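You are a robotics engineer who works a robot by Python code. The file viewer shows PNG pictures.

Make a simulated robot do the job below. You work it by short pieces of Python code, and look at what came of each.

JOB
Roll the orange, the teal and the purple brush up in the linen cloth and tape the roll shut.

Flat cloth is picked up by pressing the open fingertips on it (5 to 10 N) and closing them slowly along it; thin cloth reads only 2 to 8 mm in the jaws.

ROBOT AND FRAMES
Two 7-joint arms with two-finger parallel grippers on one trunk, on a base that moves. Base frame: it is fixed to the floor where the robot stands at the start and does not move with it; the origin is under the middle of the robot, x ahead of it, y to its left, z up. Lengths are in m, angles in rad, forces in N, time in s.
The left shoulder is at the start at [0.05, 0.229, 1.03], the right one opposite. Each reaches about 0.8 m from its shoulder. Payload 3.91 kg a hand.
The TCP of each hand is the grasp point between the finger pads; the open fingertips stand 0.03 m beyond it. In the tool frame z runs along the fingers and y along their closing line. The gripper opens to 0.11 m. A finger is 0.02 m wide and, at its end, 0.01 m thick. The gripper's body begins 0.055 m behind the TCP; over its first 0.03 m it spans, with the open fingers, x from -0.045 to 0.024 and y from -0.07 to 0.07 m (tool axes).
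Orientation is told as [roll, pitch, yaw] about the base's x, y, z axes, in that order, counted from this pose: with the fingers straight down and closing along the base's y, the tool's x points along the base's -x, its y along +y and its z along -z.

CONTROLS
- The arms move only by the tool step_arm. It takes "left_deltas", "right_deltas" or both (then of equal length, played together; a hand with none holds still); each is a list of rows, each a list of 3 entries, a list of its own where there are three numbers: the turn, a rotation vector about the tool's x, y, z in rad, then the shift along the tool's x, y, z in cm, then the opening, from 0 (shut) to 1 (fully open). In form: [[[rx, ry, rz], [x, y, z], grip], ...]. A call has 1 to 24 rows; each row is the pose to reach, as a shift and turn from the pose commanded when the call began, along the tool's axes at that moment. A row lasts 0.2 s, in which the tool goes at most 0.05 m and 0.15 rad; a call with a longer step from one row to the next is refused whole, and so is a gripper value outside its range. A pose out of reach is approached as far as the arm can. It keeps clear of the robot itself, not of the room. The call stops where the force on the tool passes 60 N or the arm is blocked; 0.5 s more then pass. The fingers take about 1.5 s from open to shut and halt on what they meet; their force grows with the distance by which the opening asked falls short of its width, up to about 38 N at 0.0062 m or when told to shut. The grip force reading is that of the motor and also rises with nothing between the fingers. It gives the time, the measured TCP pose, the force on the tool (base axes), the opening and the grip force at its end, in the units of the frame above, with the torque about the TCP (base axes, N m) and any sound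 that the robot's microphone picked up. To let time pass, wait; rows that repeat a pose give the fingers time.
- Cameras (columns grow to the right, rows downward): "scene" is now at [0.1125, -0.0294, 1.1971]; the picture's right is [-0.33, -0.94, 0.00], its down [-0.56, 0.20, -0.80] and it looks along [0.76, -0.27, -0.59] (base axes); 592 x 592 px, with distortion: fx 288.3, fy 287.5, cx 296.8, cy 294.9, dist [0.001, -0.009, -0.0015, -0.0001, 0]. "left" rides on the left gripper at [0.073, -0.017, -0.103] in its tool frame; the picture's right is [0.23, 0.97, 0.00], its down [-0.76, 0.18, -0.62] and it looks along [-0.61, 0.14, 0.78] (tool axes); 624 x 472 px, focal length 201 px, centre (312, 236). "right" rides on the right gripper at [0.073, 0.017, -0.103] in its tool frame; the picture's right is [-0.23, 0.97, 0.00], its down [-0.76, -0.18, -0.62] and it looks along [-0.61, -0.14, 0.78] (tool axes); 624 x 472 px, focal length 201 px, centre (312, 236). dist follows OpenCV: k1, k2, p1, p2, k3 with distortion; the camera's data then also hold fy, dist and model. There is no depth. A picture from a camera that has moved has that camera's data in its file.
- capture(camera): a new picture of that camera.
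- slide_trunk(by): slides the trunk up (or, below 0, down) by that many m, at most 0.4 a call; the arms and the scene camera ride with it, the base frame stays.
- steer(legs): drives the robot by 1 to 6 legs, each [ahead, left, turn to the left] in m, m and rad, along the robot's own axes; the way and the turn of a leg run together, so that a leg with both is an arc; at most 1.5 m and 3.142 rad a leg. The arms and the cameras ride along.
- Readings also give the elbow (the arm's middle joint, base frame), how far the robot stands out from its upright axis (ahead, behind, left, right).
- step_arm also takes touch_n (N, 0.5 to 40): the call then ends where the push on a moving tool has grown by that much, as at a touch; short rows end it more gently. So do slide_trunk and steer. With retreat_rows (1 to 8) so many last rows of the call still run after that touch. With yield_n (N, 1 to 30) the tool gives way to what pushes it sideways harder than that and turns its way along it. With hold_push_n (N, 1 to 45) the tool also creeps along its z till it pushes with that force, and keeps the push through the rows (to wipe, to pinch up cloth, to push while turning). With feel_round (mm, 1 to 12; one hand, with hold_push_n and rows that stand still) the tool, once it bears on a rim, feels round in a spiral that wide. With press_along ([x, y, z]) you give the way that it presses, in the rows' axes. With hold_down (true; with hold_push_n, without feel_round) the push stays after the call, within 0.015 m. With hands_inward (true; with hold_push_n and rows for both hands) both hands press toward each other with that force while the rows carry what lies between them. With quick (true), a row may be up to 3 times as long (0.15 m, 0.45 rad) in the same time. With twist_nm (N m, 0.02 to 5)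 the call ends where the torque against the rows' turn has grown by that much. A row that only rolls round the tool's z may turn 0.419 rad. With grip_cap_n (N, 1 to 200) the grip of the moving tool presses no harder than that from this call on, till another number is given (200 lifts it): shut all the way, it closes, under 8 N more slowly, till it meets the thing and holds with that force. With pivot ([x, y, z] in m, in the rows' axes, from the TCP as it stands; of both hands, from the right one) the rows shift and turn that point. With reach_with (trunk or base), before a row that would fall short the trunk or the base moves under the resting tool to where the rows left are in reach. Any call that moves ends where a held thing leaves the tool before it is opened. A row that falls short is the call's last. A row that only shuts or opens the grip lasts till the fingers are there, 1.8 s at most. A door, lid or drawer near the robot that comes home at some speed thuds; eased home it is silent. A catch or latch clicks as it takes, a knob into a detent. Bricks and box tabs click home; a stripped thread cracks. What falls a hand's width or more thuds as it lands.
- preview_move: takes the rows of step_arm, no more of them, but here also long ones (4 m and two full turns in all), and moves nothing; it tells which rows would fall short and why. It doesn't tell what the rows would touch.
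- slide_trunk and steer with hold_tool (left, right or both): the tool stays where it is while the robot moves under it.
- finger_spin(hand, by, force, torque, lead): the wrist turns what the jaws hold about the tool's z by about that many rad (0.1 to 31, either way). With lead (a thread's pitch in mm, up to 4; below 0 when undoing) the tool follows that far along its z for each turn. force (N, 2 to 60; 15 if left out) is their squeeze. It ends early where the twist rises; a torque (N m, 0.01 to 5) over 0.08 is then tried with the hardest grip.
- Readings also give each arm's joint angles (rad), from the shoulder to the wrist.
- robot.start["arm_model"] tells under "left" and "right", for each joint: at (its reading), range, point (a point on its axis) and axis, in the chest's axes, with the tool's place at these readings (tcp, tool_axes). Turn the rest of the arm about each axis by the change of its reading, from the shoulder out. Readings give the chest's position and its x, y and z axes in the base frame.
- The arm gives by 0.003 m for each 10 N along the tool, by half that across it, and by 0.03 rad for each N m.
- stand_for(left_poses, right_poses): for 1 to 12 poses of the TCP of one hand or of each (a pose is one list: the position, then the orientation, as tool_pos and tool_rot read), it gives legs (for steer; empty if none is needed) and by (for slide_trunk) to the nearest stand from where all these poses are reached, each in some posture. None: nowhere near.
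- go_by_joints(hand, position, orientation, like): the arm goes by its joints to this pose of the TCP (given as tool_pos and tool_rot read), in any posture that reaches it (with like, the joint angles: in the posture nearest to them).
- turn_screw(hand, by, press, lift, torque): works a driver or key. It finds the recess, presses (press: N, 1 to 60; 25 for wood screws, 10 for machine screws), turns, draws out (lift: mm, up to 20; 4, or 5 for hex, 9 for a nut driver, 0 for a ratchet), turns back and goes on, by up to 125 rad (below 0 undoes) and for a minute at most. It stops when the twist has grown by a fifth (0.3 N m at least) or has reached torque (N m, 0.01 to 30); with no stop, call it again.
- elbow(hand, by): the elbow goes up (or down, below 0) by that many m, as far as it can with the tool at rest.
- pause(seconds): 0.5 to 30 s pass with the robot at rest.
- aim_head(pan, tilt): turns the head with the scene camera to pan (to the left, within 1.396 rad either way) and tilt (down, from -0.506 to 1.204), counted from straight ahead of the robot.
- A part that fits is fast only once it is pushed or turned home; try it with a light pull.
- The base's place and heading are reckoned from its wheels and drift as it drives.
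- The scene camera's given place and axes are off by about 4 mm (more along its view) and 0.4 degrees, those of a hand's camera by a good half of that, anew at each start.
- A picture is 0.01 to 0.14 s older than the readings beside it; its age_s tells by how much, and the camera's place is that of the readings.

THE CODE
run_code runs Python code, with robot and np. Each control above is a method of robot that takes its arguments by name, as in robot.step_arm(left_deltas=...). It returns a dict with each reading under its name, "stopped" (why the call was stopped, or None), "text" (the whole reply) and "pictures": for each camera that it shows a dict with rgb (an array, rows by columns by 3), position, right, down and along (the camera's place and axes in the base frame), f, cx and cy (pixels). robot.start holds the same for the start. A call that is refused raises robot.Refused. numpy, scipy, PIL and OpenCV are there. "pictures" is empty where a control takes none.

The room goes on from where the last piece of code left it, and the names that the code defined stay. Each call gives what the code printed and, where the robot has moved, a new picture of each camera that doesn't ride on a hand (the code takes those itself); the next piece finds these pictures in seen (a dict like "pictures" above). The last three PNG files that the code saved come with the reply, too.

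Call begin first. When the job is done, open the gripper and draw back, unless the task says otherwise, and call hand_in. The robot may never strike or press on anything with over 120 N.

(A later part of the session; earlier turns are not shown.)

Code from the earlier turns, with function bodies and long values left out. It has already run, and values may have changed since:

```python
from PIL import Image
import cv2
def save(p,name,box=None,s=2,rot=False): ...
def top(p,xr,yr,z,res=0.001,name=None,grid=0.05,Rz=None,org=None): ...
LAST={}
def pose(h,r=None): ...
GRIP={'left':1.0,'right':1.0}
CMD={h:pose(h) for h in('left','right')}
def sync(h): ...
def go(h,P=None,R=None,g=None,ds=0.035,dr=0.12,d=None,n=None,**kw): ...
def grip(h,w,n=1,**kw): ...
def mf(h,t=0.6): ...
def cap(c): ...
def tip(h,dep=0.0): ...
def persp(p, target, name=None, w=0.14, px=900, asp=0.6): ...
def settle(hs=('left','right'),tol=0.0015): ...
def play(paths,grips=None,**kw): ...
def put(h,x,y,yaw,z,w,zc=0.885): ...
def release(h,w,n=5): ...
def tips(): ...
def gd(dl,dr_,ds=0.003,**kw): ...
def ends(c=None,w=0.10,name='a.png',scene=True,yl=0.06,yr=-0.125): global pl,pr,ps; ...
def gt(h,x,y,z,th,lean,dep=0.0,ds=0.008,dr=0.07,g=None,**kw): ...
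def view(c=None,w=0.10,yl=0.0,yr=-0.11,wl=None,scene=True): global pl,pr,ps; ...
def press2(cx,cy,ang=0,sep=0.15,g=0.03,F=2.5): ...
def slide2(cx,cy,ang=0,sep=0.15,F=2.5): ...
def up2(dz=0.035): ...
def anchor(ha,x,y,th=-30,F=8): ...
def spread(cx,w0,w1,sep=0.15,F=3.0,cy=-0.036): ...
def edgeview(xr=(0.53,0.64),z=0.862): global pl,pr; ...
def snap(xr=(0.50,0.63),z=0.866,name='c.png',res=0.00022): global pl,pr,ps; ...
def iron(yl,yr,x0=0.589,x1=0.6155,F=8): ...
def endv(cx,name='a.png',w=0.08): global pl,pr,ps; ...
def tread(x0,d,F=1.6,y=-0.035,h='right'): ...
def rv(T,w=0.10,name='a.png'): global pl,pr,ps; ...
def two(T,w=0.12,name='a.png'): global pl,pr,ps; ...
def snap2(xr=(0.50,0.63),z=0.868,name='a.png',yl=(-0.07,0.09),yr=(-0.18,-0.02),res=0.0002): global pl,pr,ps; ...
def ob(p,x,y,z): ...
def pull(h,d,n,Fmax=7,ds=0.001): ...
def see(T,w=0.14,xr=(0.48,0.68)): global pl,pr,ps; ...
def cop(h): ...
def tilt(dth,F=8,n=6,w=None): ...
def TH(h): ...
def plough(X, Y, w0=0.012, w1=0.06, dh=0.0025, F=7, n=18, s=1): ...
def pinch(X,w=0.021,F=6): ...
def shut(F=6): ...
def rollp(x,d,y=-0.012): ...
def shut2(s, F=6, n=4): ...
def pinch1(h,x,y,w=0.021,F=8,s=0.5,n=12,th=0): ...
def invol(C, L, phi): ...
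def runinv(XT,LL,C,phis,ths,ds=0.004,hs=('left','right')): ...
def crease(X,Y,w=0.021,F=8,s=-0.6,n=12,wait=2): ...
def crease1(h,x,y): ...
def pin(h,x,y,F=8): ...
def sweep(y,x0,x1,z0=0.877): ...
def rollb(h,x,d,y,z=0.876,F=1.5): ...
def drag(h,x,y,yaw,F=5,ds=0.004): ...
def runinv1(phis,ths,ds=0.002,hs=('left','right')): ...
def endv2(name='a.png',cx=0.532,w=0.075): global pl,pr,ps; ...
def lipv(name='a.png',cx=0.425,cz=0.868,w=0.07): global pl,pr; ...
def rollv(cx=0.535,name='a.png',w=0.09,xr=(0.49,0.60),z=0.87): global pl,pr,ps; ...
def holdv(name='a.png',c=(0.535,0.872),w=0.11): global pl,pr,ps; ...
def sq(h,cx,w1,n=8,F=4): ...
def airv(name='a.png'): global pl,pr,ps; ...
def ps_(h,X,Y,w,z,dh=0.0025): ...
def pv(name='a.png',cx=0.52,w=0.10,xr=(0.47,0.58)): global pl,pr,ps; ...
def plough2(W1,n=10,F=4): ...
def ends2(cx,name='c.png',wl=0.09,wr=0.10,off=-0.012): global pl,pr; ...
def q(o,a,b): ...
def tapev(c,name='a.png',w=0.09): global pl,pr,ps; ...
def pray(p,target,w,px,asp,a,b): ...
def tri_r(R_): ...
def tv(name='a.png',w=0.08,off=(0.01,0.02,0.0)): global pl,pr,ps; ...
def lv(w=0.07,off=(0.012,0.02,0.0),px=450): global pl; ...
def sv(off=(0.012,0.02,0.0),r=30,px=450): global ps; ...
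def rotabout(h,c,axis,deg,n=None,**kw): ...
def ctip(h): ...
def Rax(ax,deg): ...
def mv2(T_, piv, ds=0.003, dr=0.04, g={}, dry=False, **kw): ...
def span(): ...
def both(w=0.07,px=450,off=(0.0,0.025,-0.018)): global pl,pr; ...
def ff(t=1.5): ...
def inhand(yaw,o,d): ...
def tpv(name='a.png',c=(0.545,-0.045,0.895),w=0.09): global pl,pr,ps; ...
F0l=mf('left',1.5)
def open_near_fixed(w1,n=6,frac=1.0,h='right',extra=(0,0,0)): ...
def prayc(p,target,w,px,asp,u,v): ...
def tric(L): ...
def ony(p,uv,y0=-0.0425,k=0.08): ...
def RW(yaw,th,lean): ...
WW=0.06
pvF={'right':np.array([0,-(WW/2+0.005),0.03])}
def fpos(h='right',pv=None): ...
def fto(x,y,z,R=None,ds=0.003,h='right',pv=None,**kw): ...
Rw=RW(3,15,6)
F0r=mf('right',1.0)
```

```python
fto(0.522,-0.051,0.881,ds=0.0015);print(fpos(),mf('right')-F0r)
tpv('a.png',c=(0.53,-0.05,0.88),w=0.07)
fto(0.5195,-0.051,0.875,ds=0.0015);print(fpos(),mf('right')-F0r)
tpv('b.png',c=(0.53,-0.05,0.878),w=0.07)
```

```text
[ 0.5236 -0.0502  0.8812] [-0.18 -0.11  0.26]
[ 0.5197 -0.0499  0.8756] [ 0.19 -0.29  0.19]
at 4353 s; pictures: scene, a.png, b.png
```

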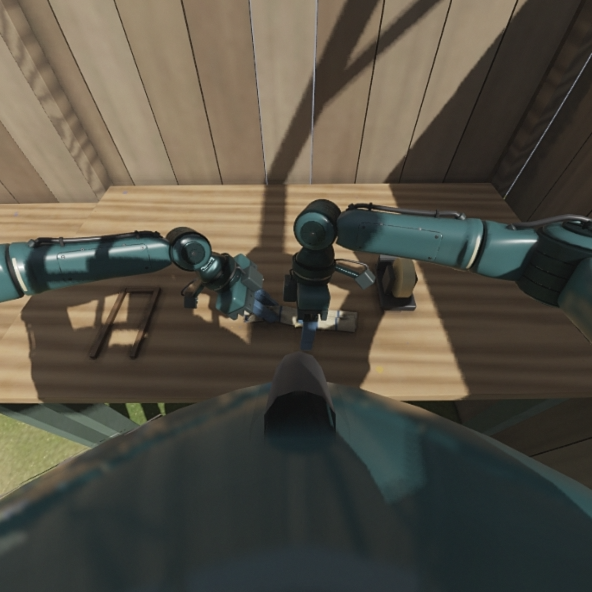

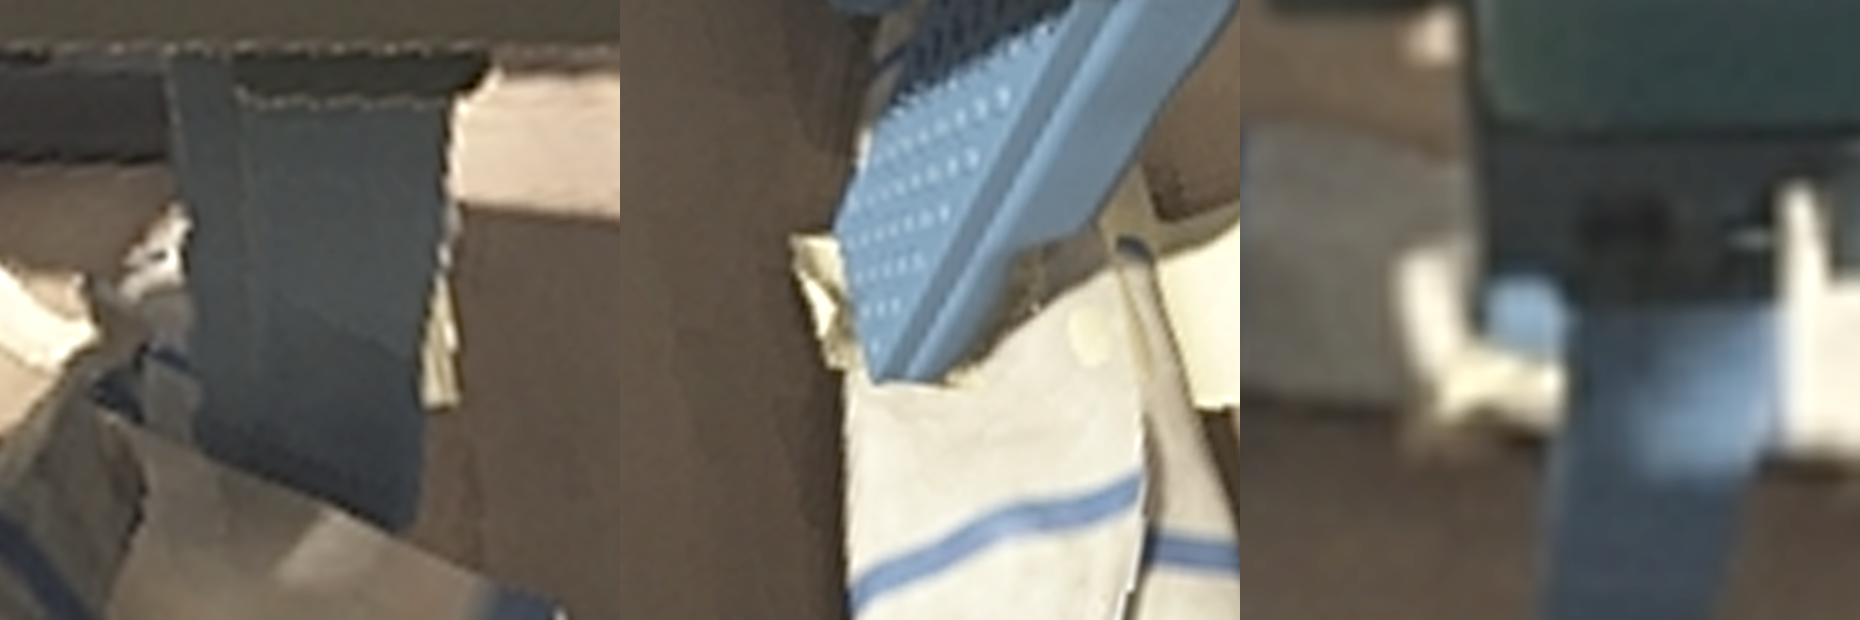

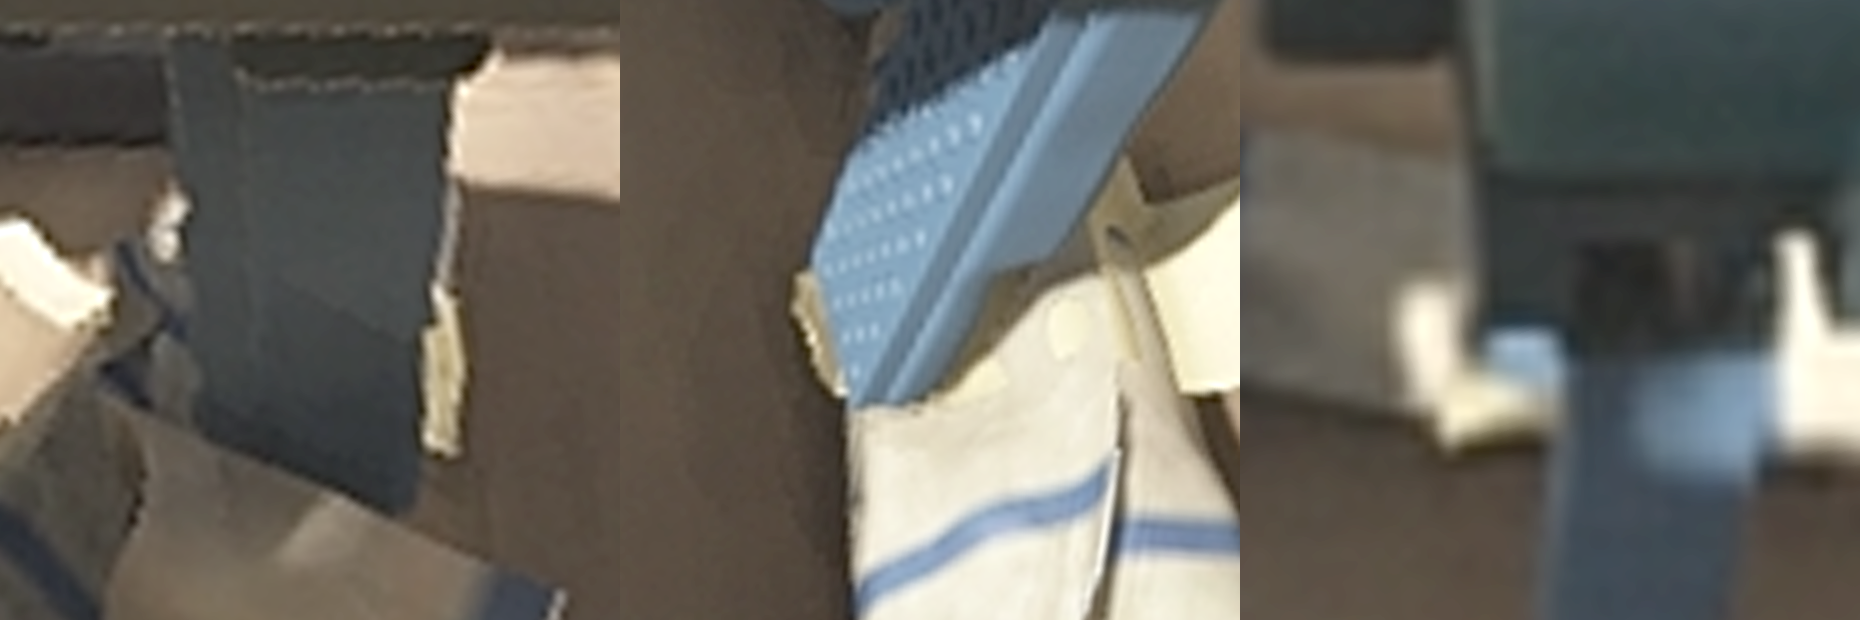

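```python
fto(0.518,-0.051,0.882,ds=0.002)
fto(0.515,-0.051,0.905,ds=0.005)
def look_r(c,views=((0.545,-0.035,0.925,20,0.105),(0.485,-0.035,0.915,30,0.06),(0.475,-0.035,0.893,48,0.03)),name='a.png',w=0.07):
    global VV,cV,wV
    VV=[];cV=c;wV=w
    for x,y,z,ln,g in views:
        gt('right',x,y,z,0,ln,g=g,ds=0.012);settle();VV.append(cap('right'))
    Image.fromarray(np.hstack([persp(p,c,w=w,px=620,asp=1.0) for p in VV])).save(name)
def triV(*uv): return tric([prayc(p,cV,wV,620,1.0,q[0]%620,q[1]) for p,q in zip(VV,uv) if q])
go('right',d=[0,0,0.02],ds=0.01)
look_r((0.54,-0.05,0.877))
```

```text
at 4363 s; pictures: scene, a.png
```

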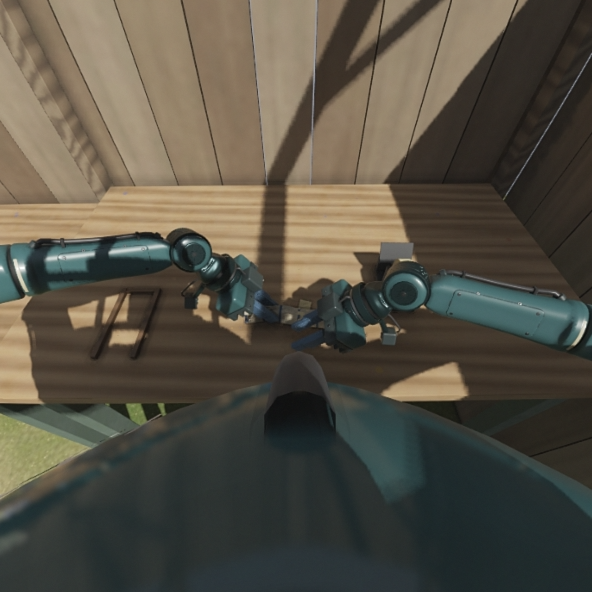

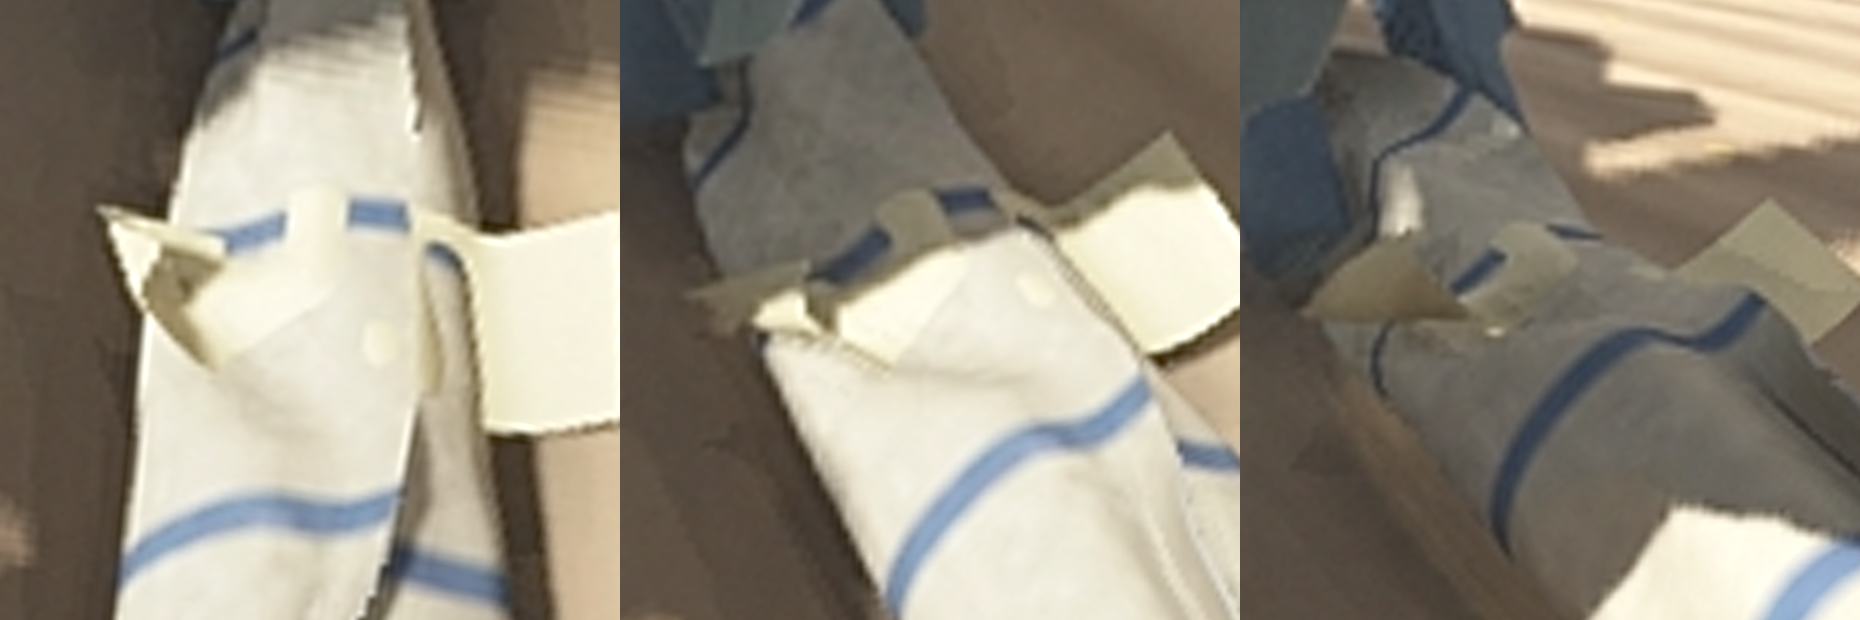

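```python
print('A',triV((98,208),(685,292),(1306,315)))
print('B',triV((165,245),(803,292),(1410,232)))
print('C',triV((222,372),(890,368),(1495,335)))
print('farL',triV(None,(1170,132),(1772,200)))
print('rootR',triV((487,432),(1150,357),None))
print('seam',triV((405,212),(990,198),(1600,238)))
def onyV(i,uv,y0=-0.0425,k=0.08):
    o,d=prayc(VV[i],cV,wV,620,1.0,uv[0]%620,uv[1])
    t=(y0-k*(o[0]-0.54)-o[1])/(d[1]+k*d[0]);return (o+t*d).round(4).tolist()
print([onyV(2,q) for q in [(1385,395),(1378,360),(1392,325),(1458,285),(1498,255),(1555,232),(1600,238)]])
print([onyV(0,q) for q in [(150,280),(230,240),(280,225),(350,212),(405,212),(432,250),(458,268)]])
```

```text
A (array([ 0.5171, -0.0328,  0.8761]), [0.0008, 0.0009, 0.0008])
B (array([ 0.5244, -0.0483,  0.8875]), [0.001, 0.0016, 0.0008])
C (array([ 0.5296, -0.0577,  0.8786]), [0.0005, 0.0009, 0.0009])
farL (array([ 0.5781, -0.043 ,  0.8831]), [0.0005, 0.0005])
rootR (array([ 0.5581, -0.0667,  0.8747]), [0.0005, 0.0005])
seam (array([ 0.5523, -0.0415,  0.882 ]), [0.0008, 0.001, 0.0005])
[[0.5233, -0.0412, 0.8671], [0.5226, -0.0411, 0.8715], [0.5244, -0.0413, 0.8754], [0.5326, -0.0419, 0.879], [0.5376, -0.0423, 0.8819], [0.545, -0.0429, 0.8837], [0.551, -0.0434, 0.8822]]
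[[0.5219, -0.041, 0.8723], [0.5316, -0.0418, 0.8803], [0.5373, -0.0423, 0.8831], [0.5451, -0.0429, 0.8854], [0.5512, -0.0434, 0.8853], [0.5547, -0.0437, 0.878], [0.5579, -0.0439, 0.8743]]
at 4363 s; pictures: none, as the robot has not moved
```

```python
gt('right',0.50,-0.05,0.93,0,20,ds=0.012)
Rs=RW(-7,-8,5)
pv3={'right':np.array([0,0,0.03])}
mv2({'right':((0.543,-0.0505,0.915),Rs)},pv3,ds=0.012,dr=0.08,g={'right':0.004/0.11});settle()
sync('right')
mv2({'right':((0.543,-0.0505,0.892),Rs)},pv3,ds=0.005);settle()
print(tip('right'),LAST['right_opening']);F0r=mf('right',1.0)
def wipe(pts,y=-0.0505,n=3,h='right'):
    # pts: (xn,xf,z centre)
    R=CMD[h][1];c=ctip(h);w=GRIP[h]*0.11;P=[];G=[]
    for xn,xf,z in pts:
        c1=np.array([(xn+xf)/2,y,z]);w1=xf-xn
        for k in range(1,n+1):
            P.append((c+(c1-c)*k/n-0.03*R[:,2],R));G.append((w+(w1-w)*k/n)/0.11)
        c,w=c1,w1
    play({h:P},{h:G});F=mf(h,0.8)
    print(tip(h),LAST[h+'_opening'],LAST[h+'_gripper_force'],(F-F0r).round(2))
wipe([(0.540,0.546,0.887),(0.533,0.551,0.8835),(0.528,0.555,0.879)],n=4)
tpv('a.png',c=(0.54,-0.05,0.878),w=0.08)
```

```text
[ 0.5424 -0.0496  0.8897] 0.005
[ 0.54   -0.0494  0.8764] 0.0268 0.1 [-0.15  0.27  0.87]
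at 4373 s; pictures: scene, a.png
```

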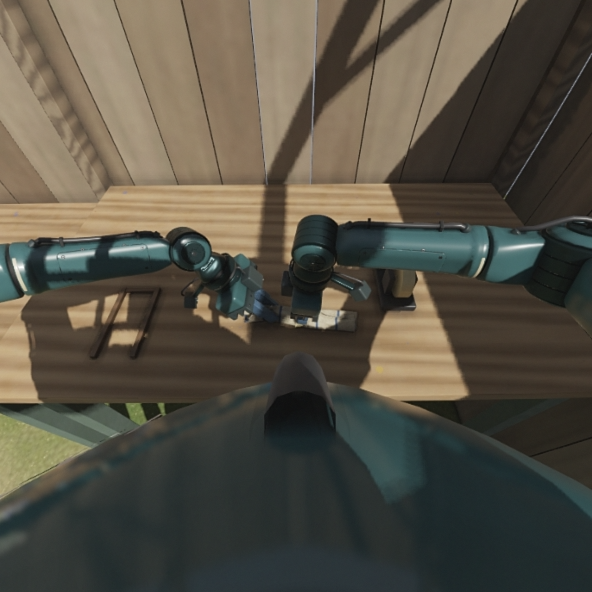

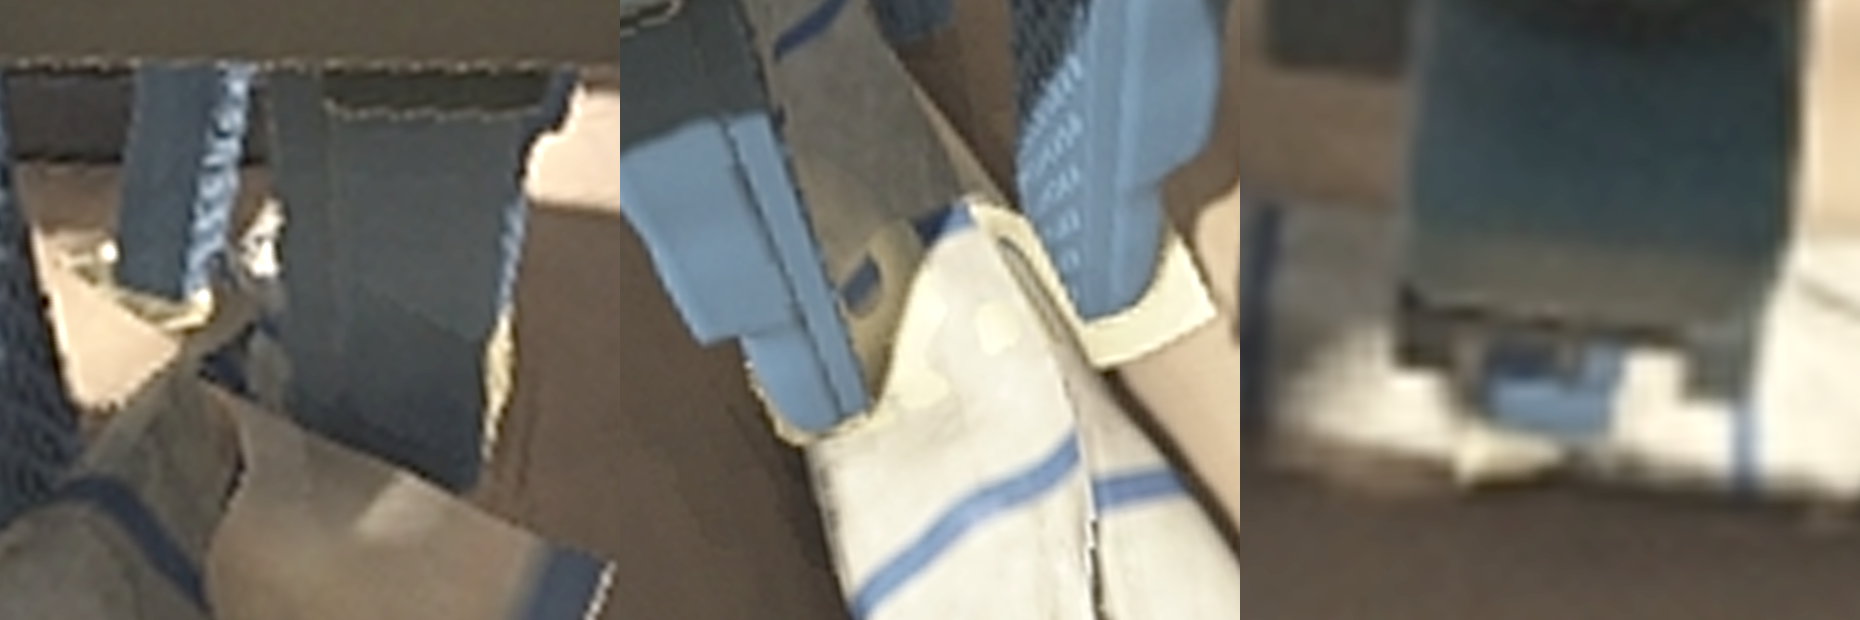

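```python
wipe([(0.523,0.558,0.8775),(0.519,0.560,0.875)],n=4)
tpv('a.png',c=(0.54,-0.05,0.875),w=0.08)
```

```text
[ 0.5392 -0.0505  0.8723] 0.0436 0.0 [0.39 0.17 0.37]
at 4377 s; pictures: scene, a.png
```

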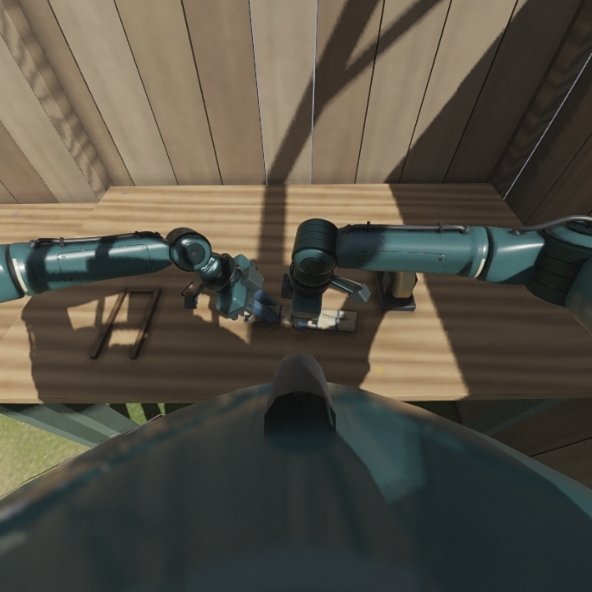

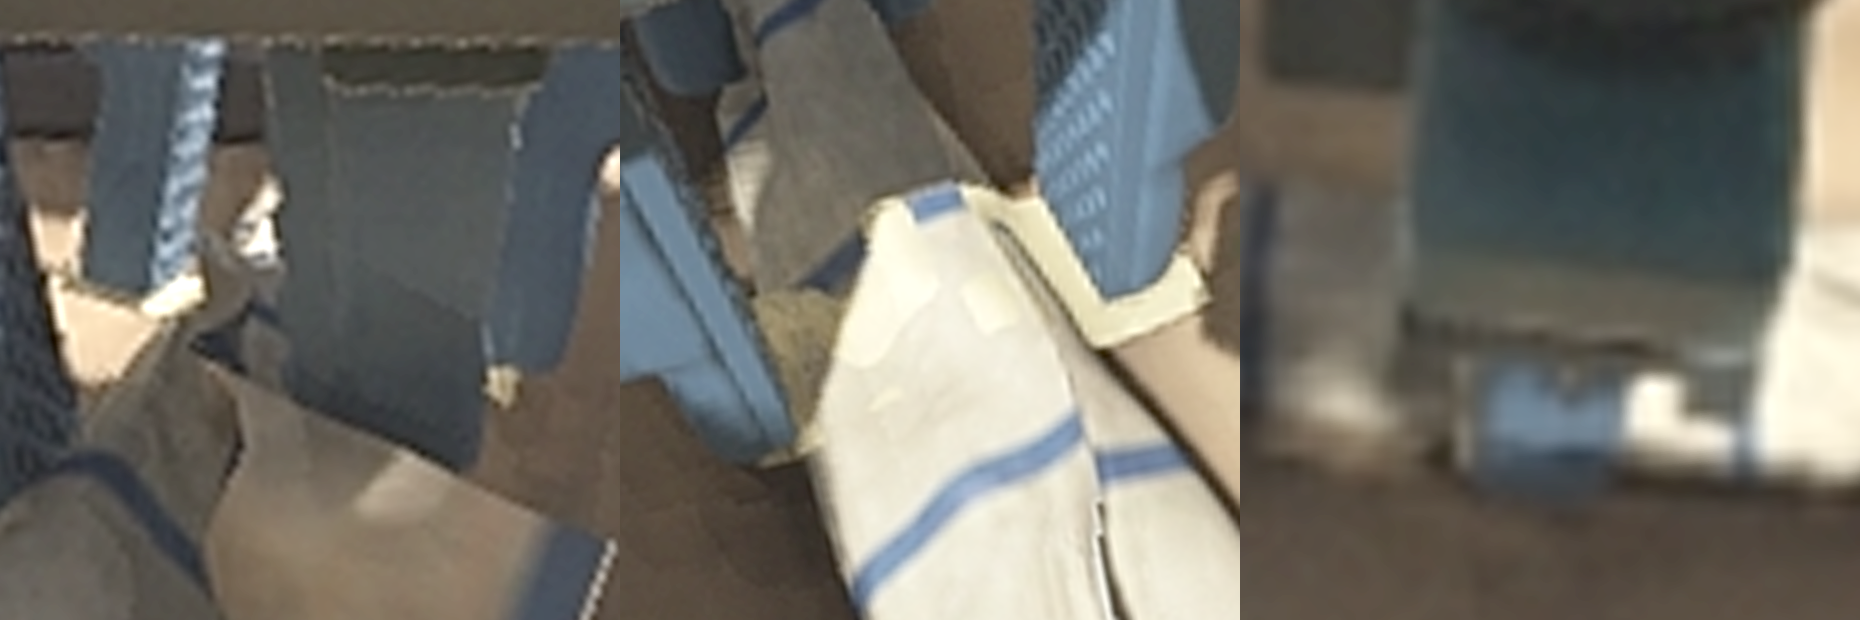

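```python
go('right',d=[0.0005,0.0005,-0.0035],ds=0.0015);print(tip('right'),mf('right')-F0r)
tpv('a.png',c=(0.54,-0.05,0.875),w=0.08)
sq('right',0.5425,0.031,n=8,F=4)
tpv('b.png',c=(0.54,-0.05,0.875),w=0.08)
```

```text
[ 0.5396 -0.0497  0.8695] [-0.4   0.5   0.16]
[ 0.5422 -0.0487  0.8697] 0.0316 0.7 [-0.18 -0.02 -0.32]
at 4383 s; pictures: scene, a.png, b.png
```

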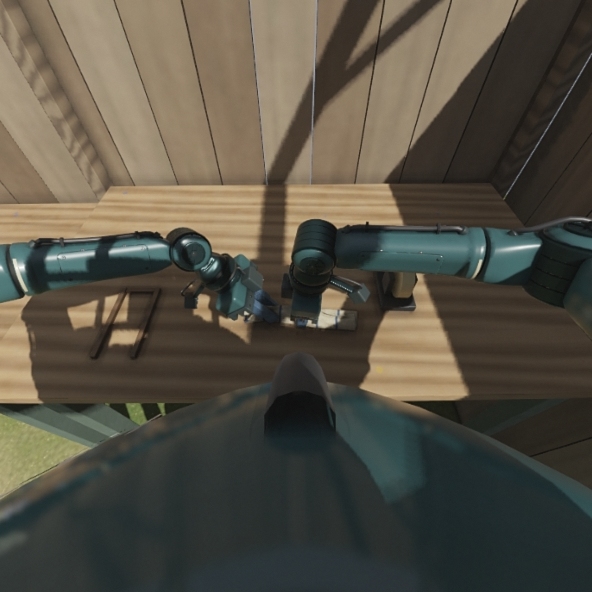

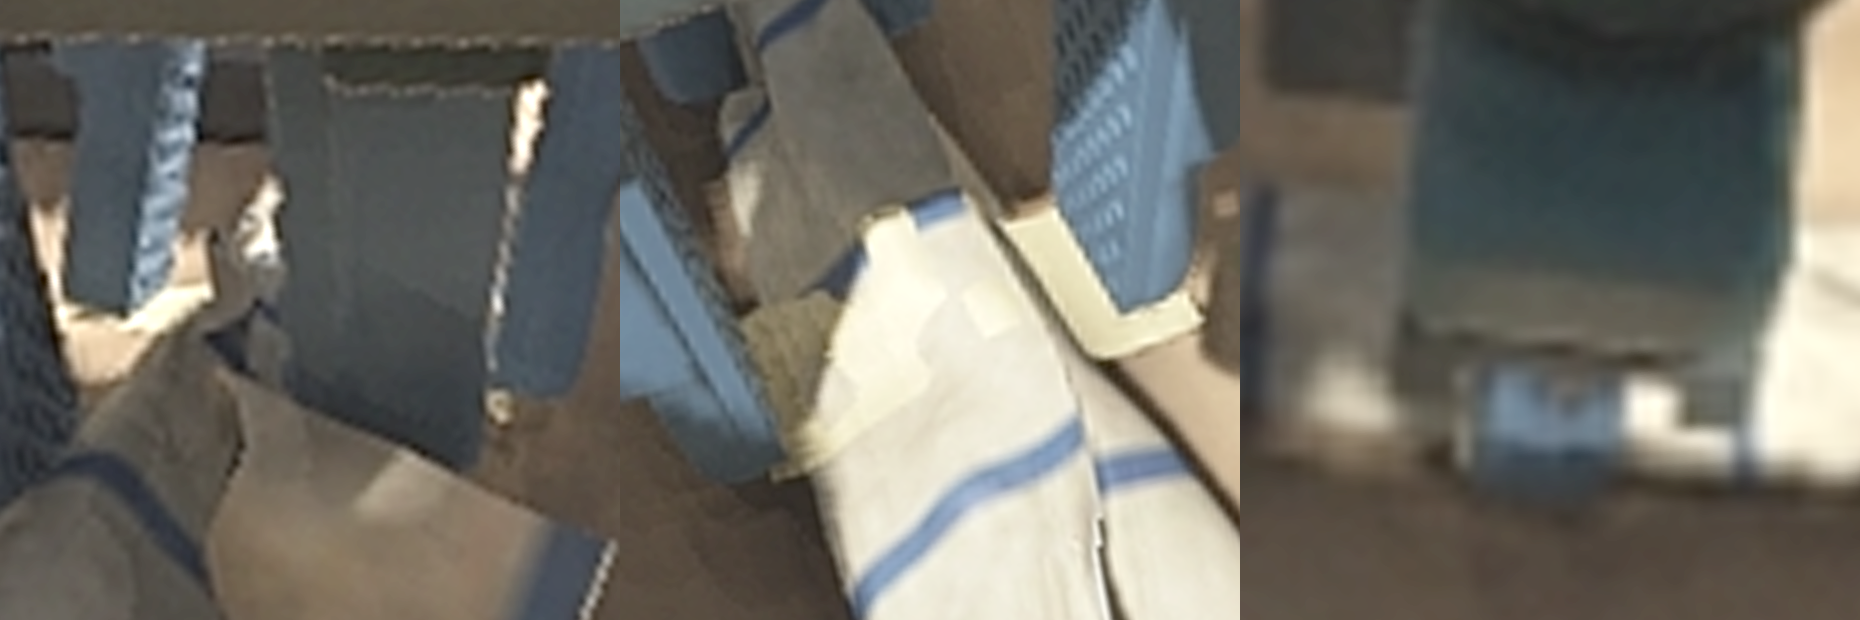

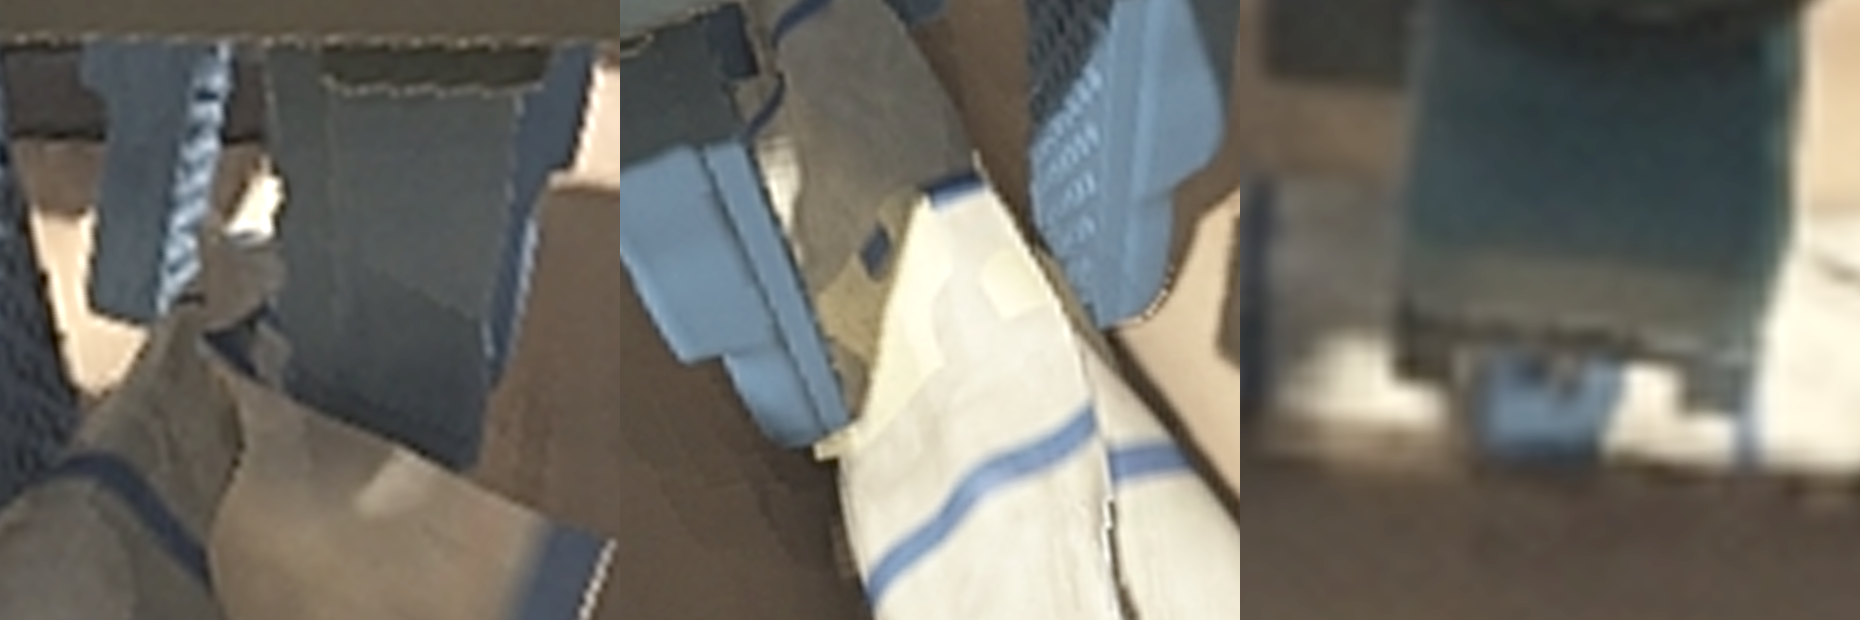

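```python
sq('right',0.5445,0.019,n=8,F=4)
tpv('b.png',c=(0.545,-0.05,0.875),w=0.08)
print(mf('left')-F0l,LAST['left_opening'],LAST['left_gripper_force'])
```

```text
[ 0.5432 -0.0498  0.8692] 0.0203 2.9 [-1.54 -0.12  2.94]
[ 0.34  0.24 -0.41] 0.0212 0.6
at 4393 s; pictures: scene, b.png
```

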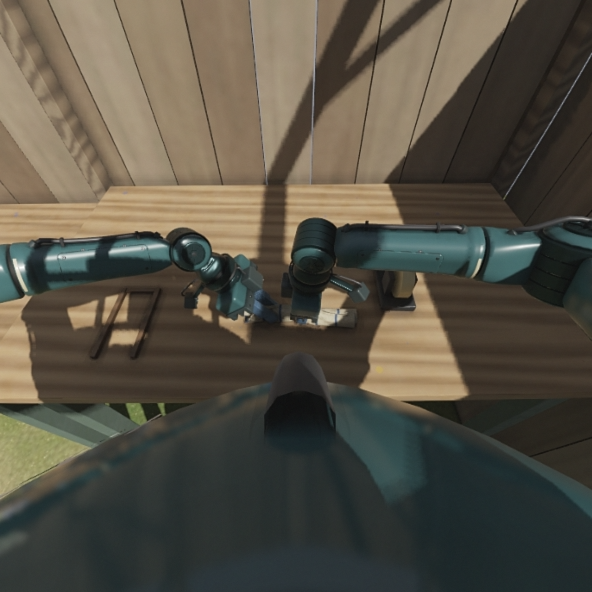

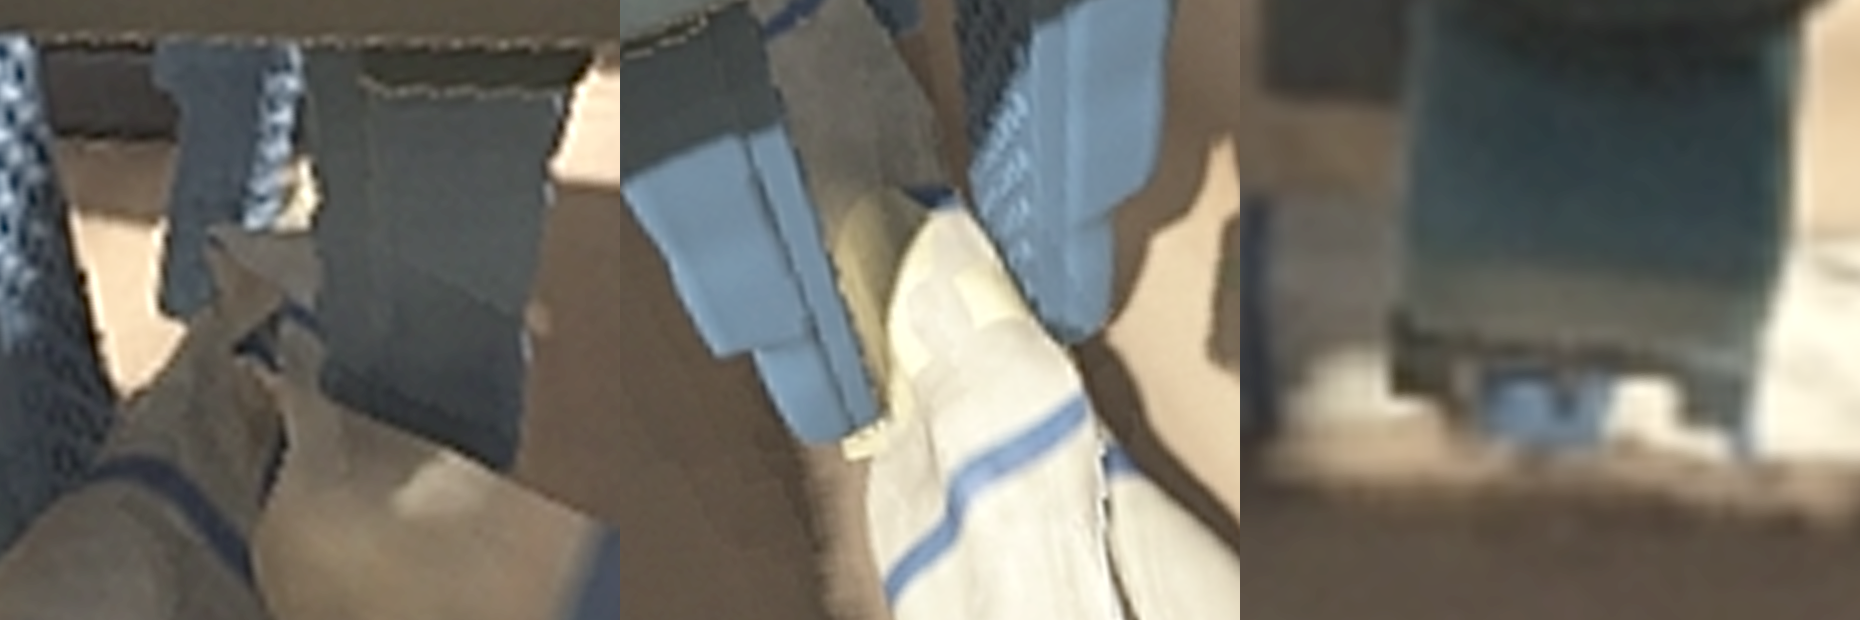

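```python
release('right',0.05,n=10)
print(mf('right')-F0r)
go('right',d=[0,0,0.012],ds=0.003)
print(mf('right')-F0r)
go('right',d=[0,-0.005,0.04],ds=0.008)
look_r((0.545,-0.05,0.875),views=((0.48,-0.035,0.91,35,0.04),(0.545,-0.035,0.925,20,0.105),(0.615,-0.035,0.915,28,0.04)))
```

```text
[0.23 0.38 0.17]
[-0.08 -0.2  -0.02]
at 4409 s; pictures: scene, a.png
```

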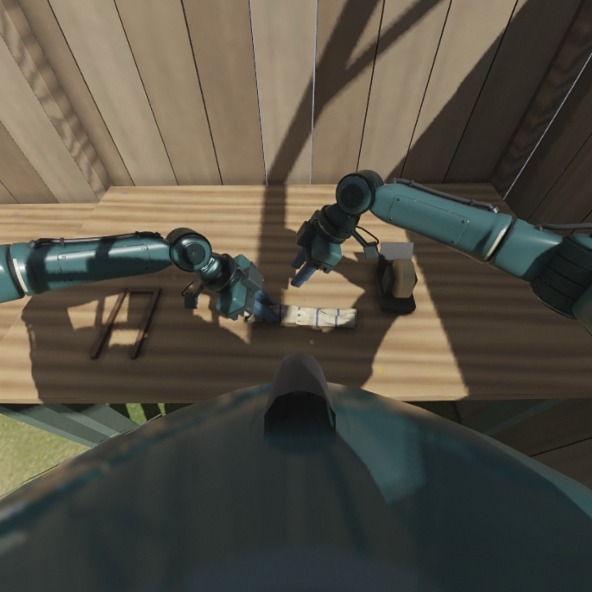

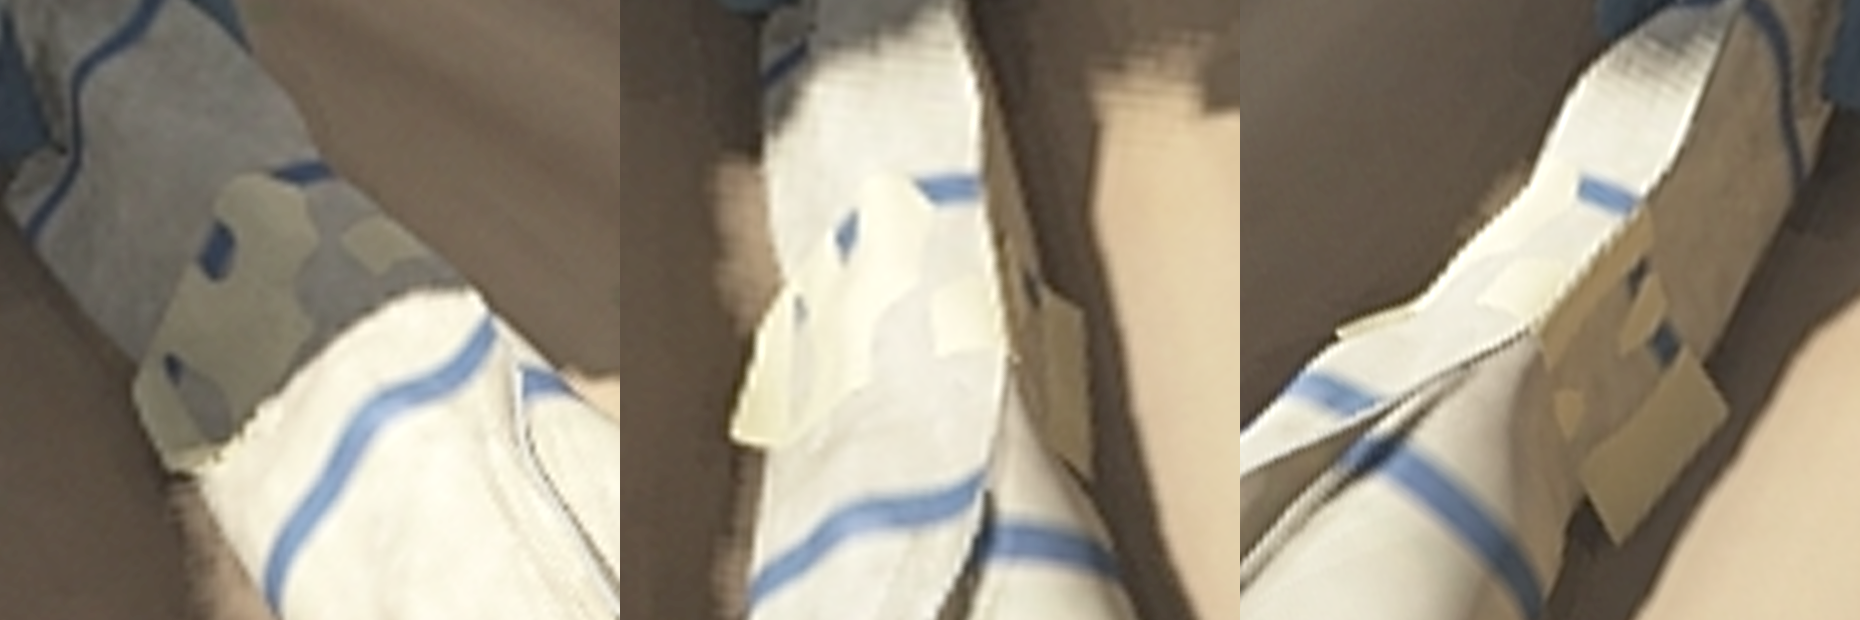

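```python
print('farL',triV(None,(1085,307),(1728,410)))
print('farR',triV(None,(1090,480),(1617,547)))
print('rootL',triV(None,(1045,285),(1687,342)))
print('seamL',triV((330,175),(980,188),(1640,205)))
print('seamR',triV((480,293),(1008,350),(1537,325)))
print('nearR',triV((175,468),(732,437),(1337,332)))
print('nearL',triV((133,385),(765,310),None))
print('near root R',triV((222,455),(785,440),None))
pl=cap('left');save(pl,'b.png',box=(180,80,450,330),s=3.4,rot=True)
top(cap('scene'),(0.49,0.60),(-0.197,0.118),0.878,res=0.000225,grid=0.01,name='c.png')
```

```text
farL (array([ 0.5654, -0.0443,  0.8621]), [0.0, 0.0])
farR (array([ 0.5609, -0.0665,  0.8598]), [0.0001, 0.0001])
rootL (array([ 0.5596, -0.0457,  0.8715]), [0.0008, 0.0008])
seamL (array([ 0.5521, -0.0429,  0.8871]), [0.0004, 0.0004, 0.0006])
seamR (array([ 0.5512, -0.0671,  0.8881]), [0.0039, 0.0021, 0.002])
nearR (array([ 0.5215, -0.0591,  0.8694]), [0.0003, 0.0005, 0.0003])
nearL (array([ 0.5267, -0.0408,  0.8664]), [0.0, 0.0])
near root R (array([ 0.5267, -0.0608,  0.8699]), [0.0001, 0.0001])
at 4410 s; pictures: b.png, c.png
```

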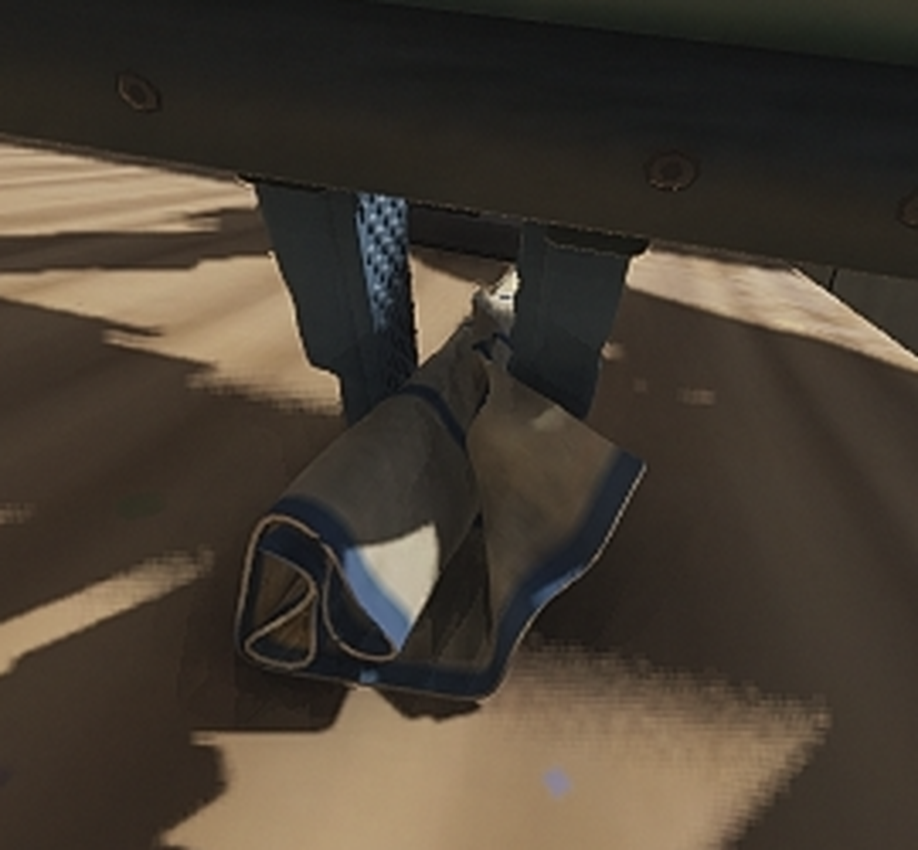

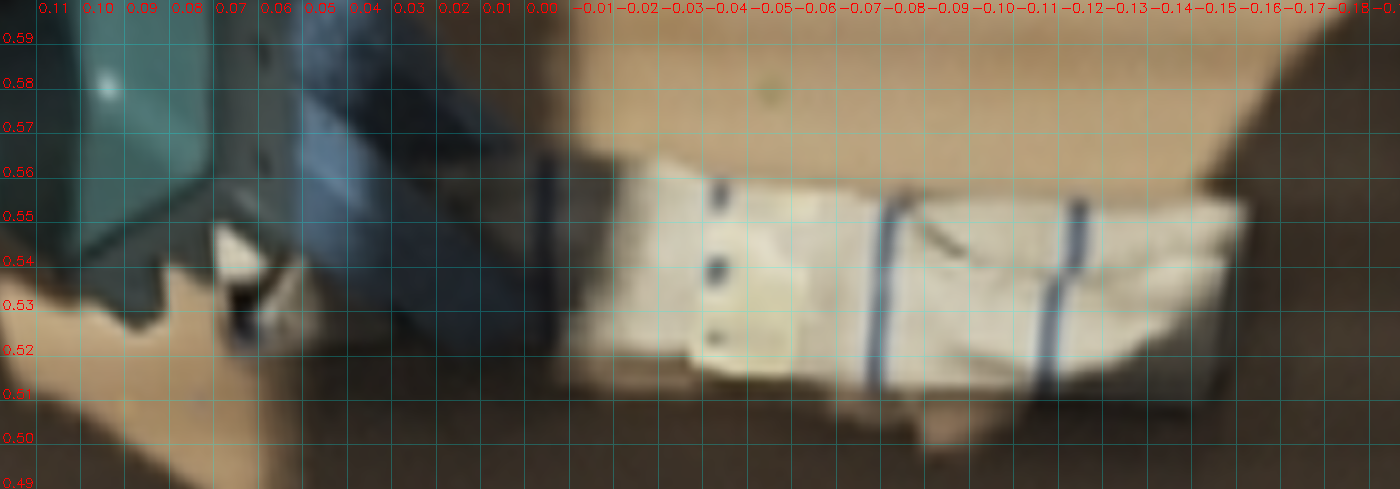

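```python
gt('right',0.56,-0.07,0.94,0,25,g=0.06,ds=0.012)
release('left',0.035,n=6)
pl=cap('left');a=cv2.resize(pl['rgb'][80:330,180:450],None,fx=3.4,fy=3.4,interpolation=cv2.INTER_CUBIC)[::-1,::-1]
grip('left',0.075,n=10);settle()
go('left',d=[0,0,0.012],ds=0.004)
go('left',d=[0,0.0,0.035],ds=0.008);settle()
pl=cap('left');b=persp(pl,[0.548,0.06,0.873],w=0.10,px=918,asp=850/918)
Image.fromarray(np.hstack([a,b[:850]])).save('b.png')
top(cap('scene'),(0.49,0.60),(-0.197,0.118),0.878,res=0.000225,grid=0.01,name='c.png')
```

```text
at 4419 s; pictures: scene, b.png, c.png
```

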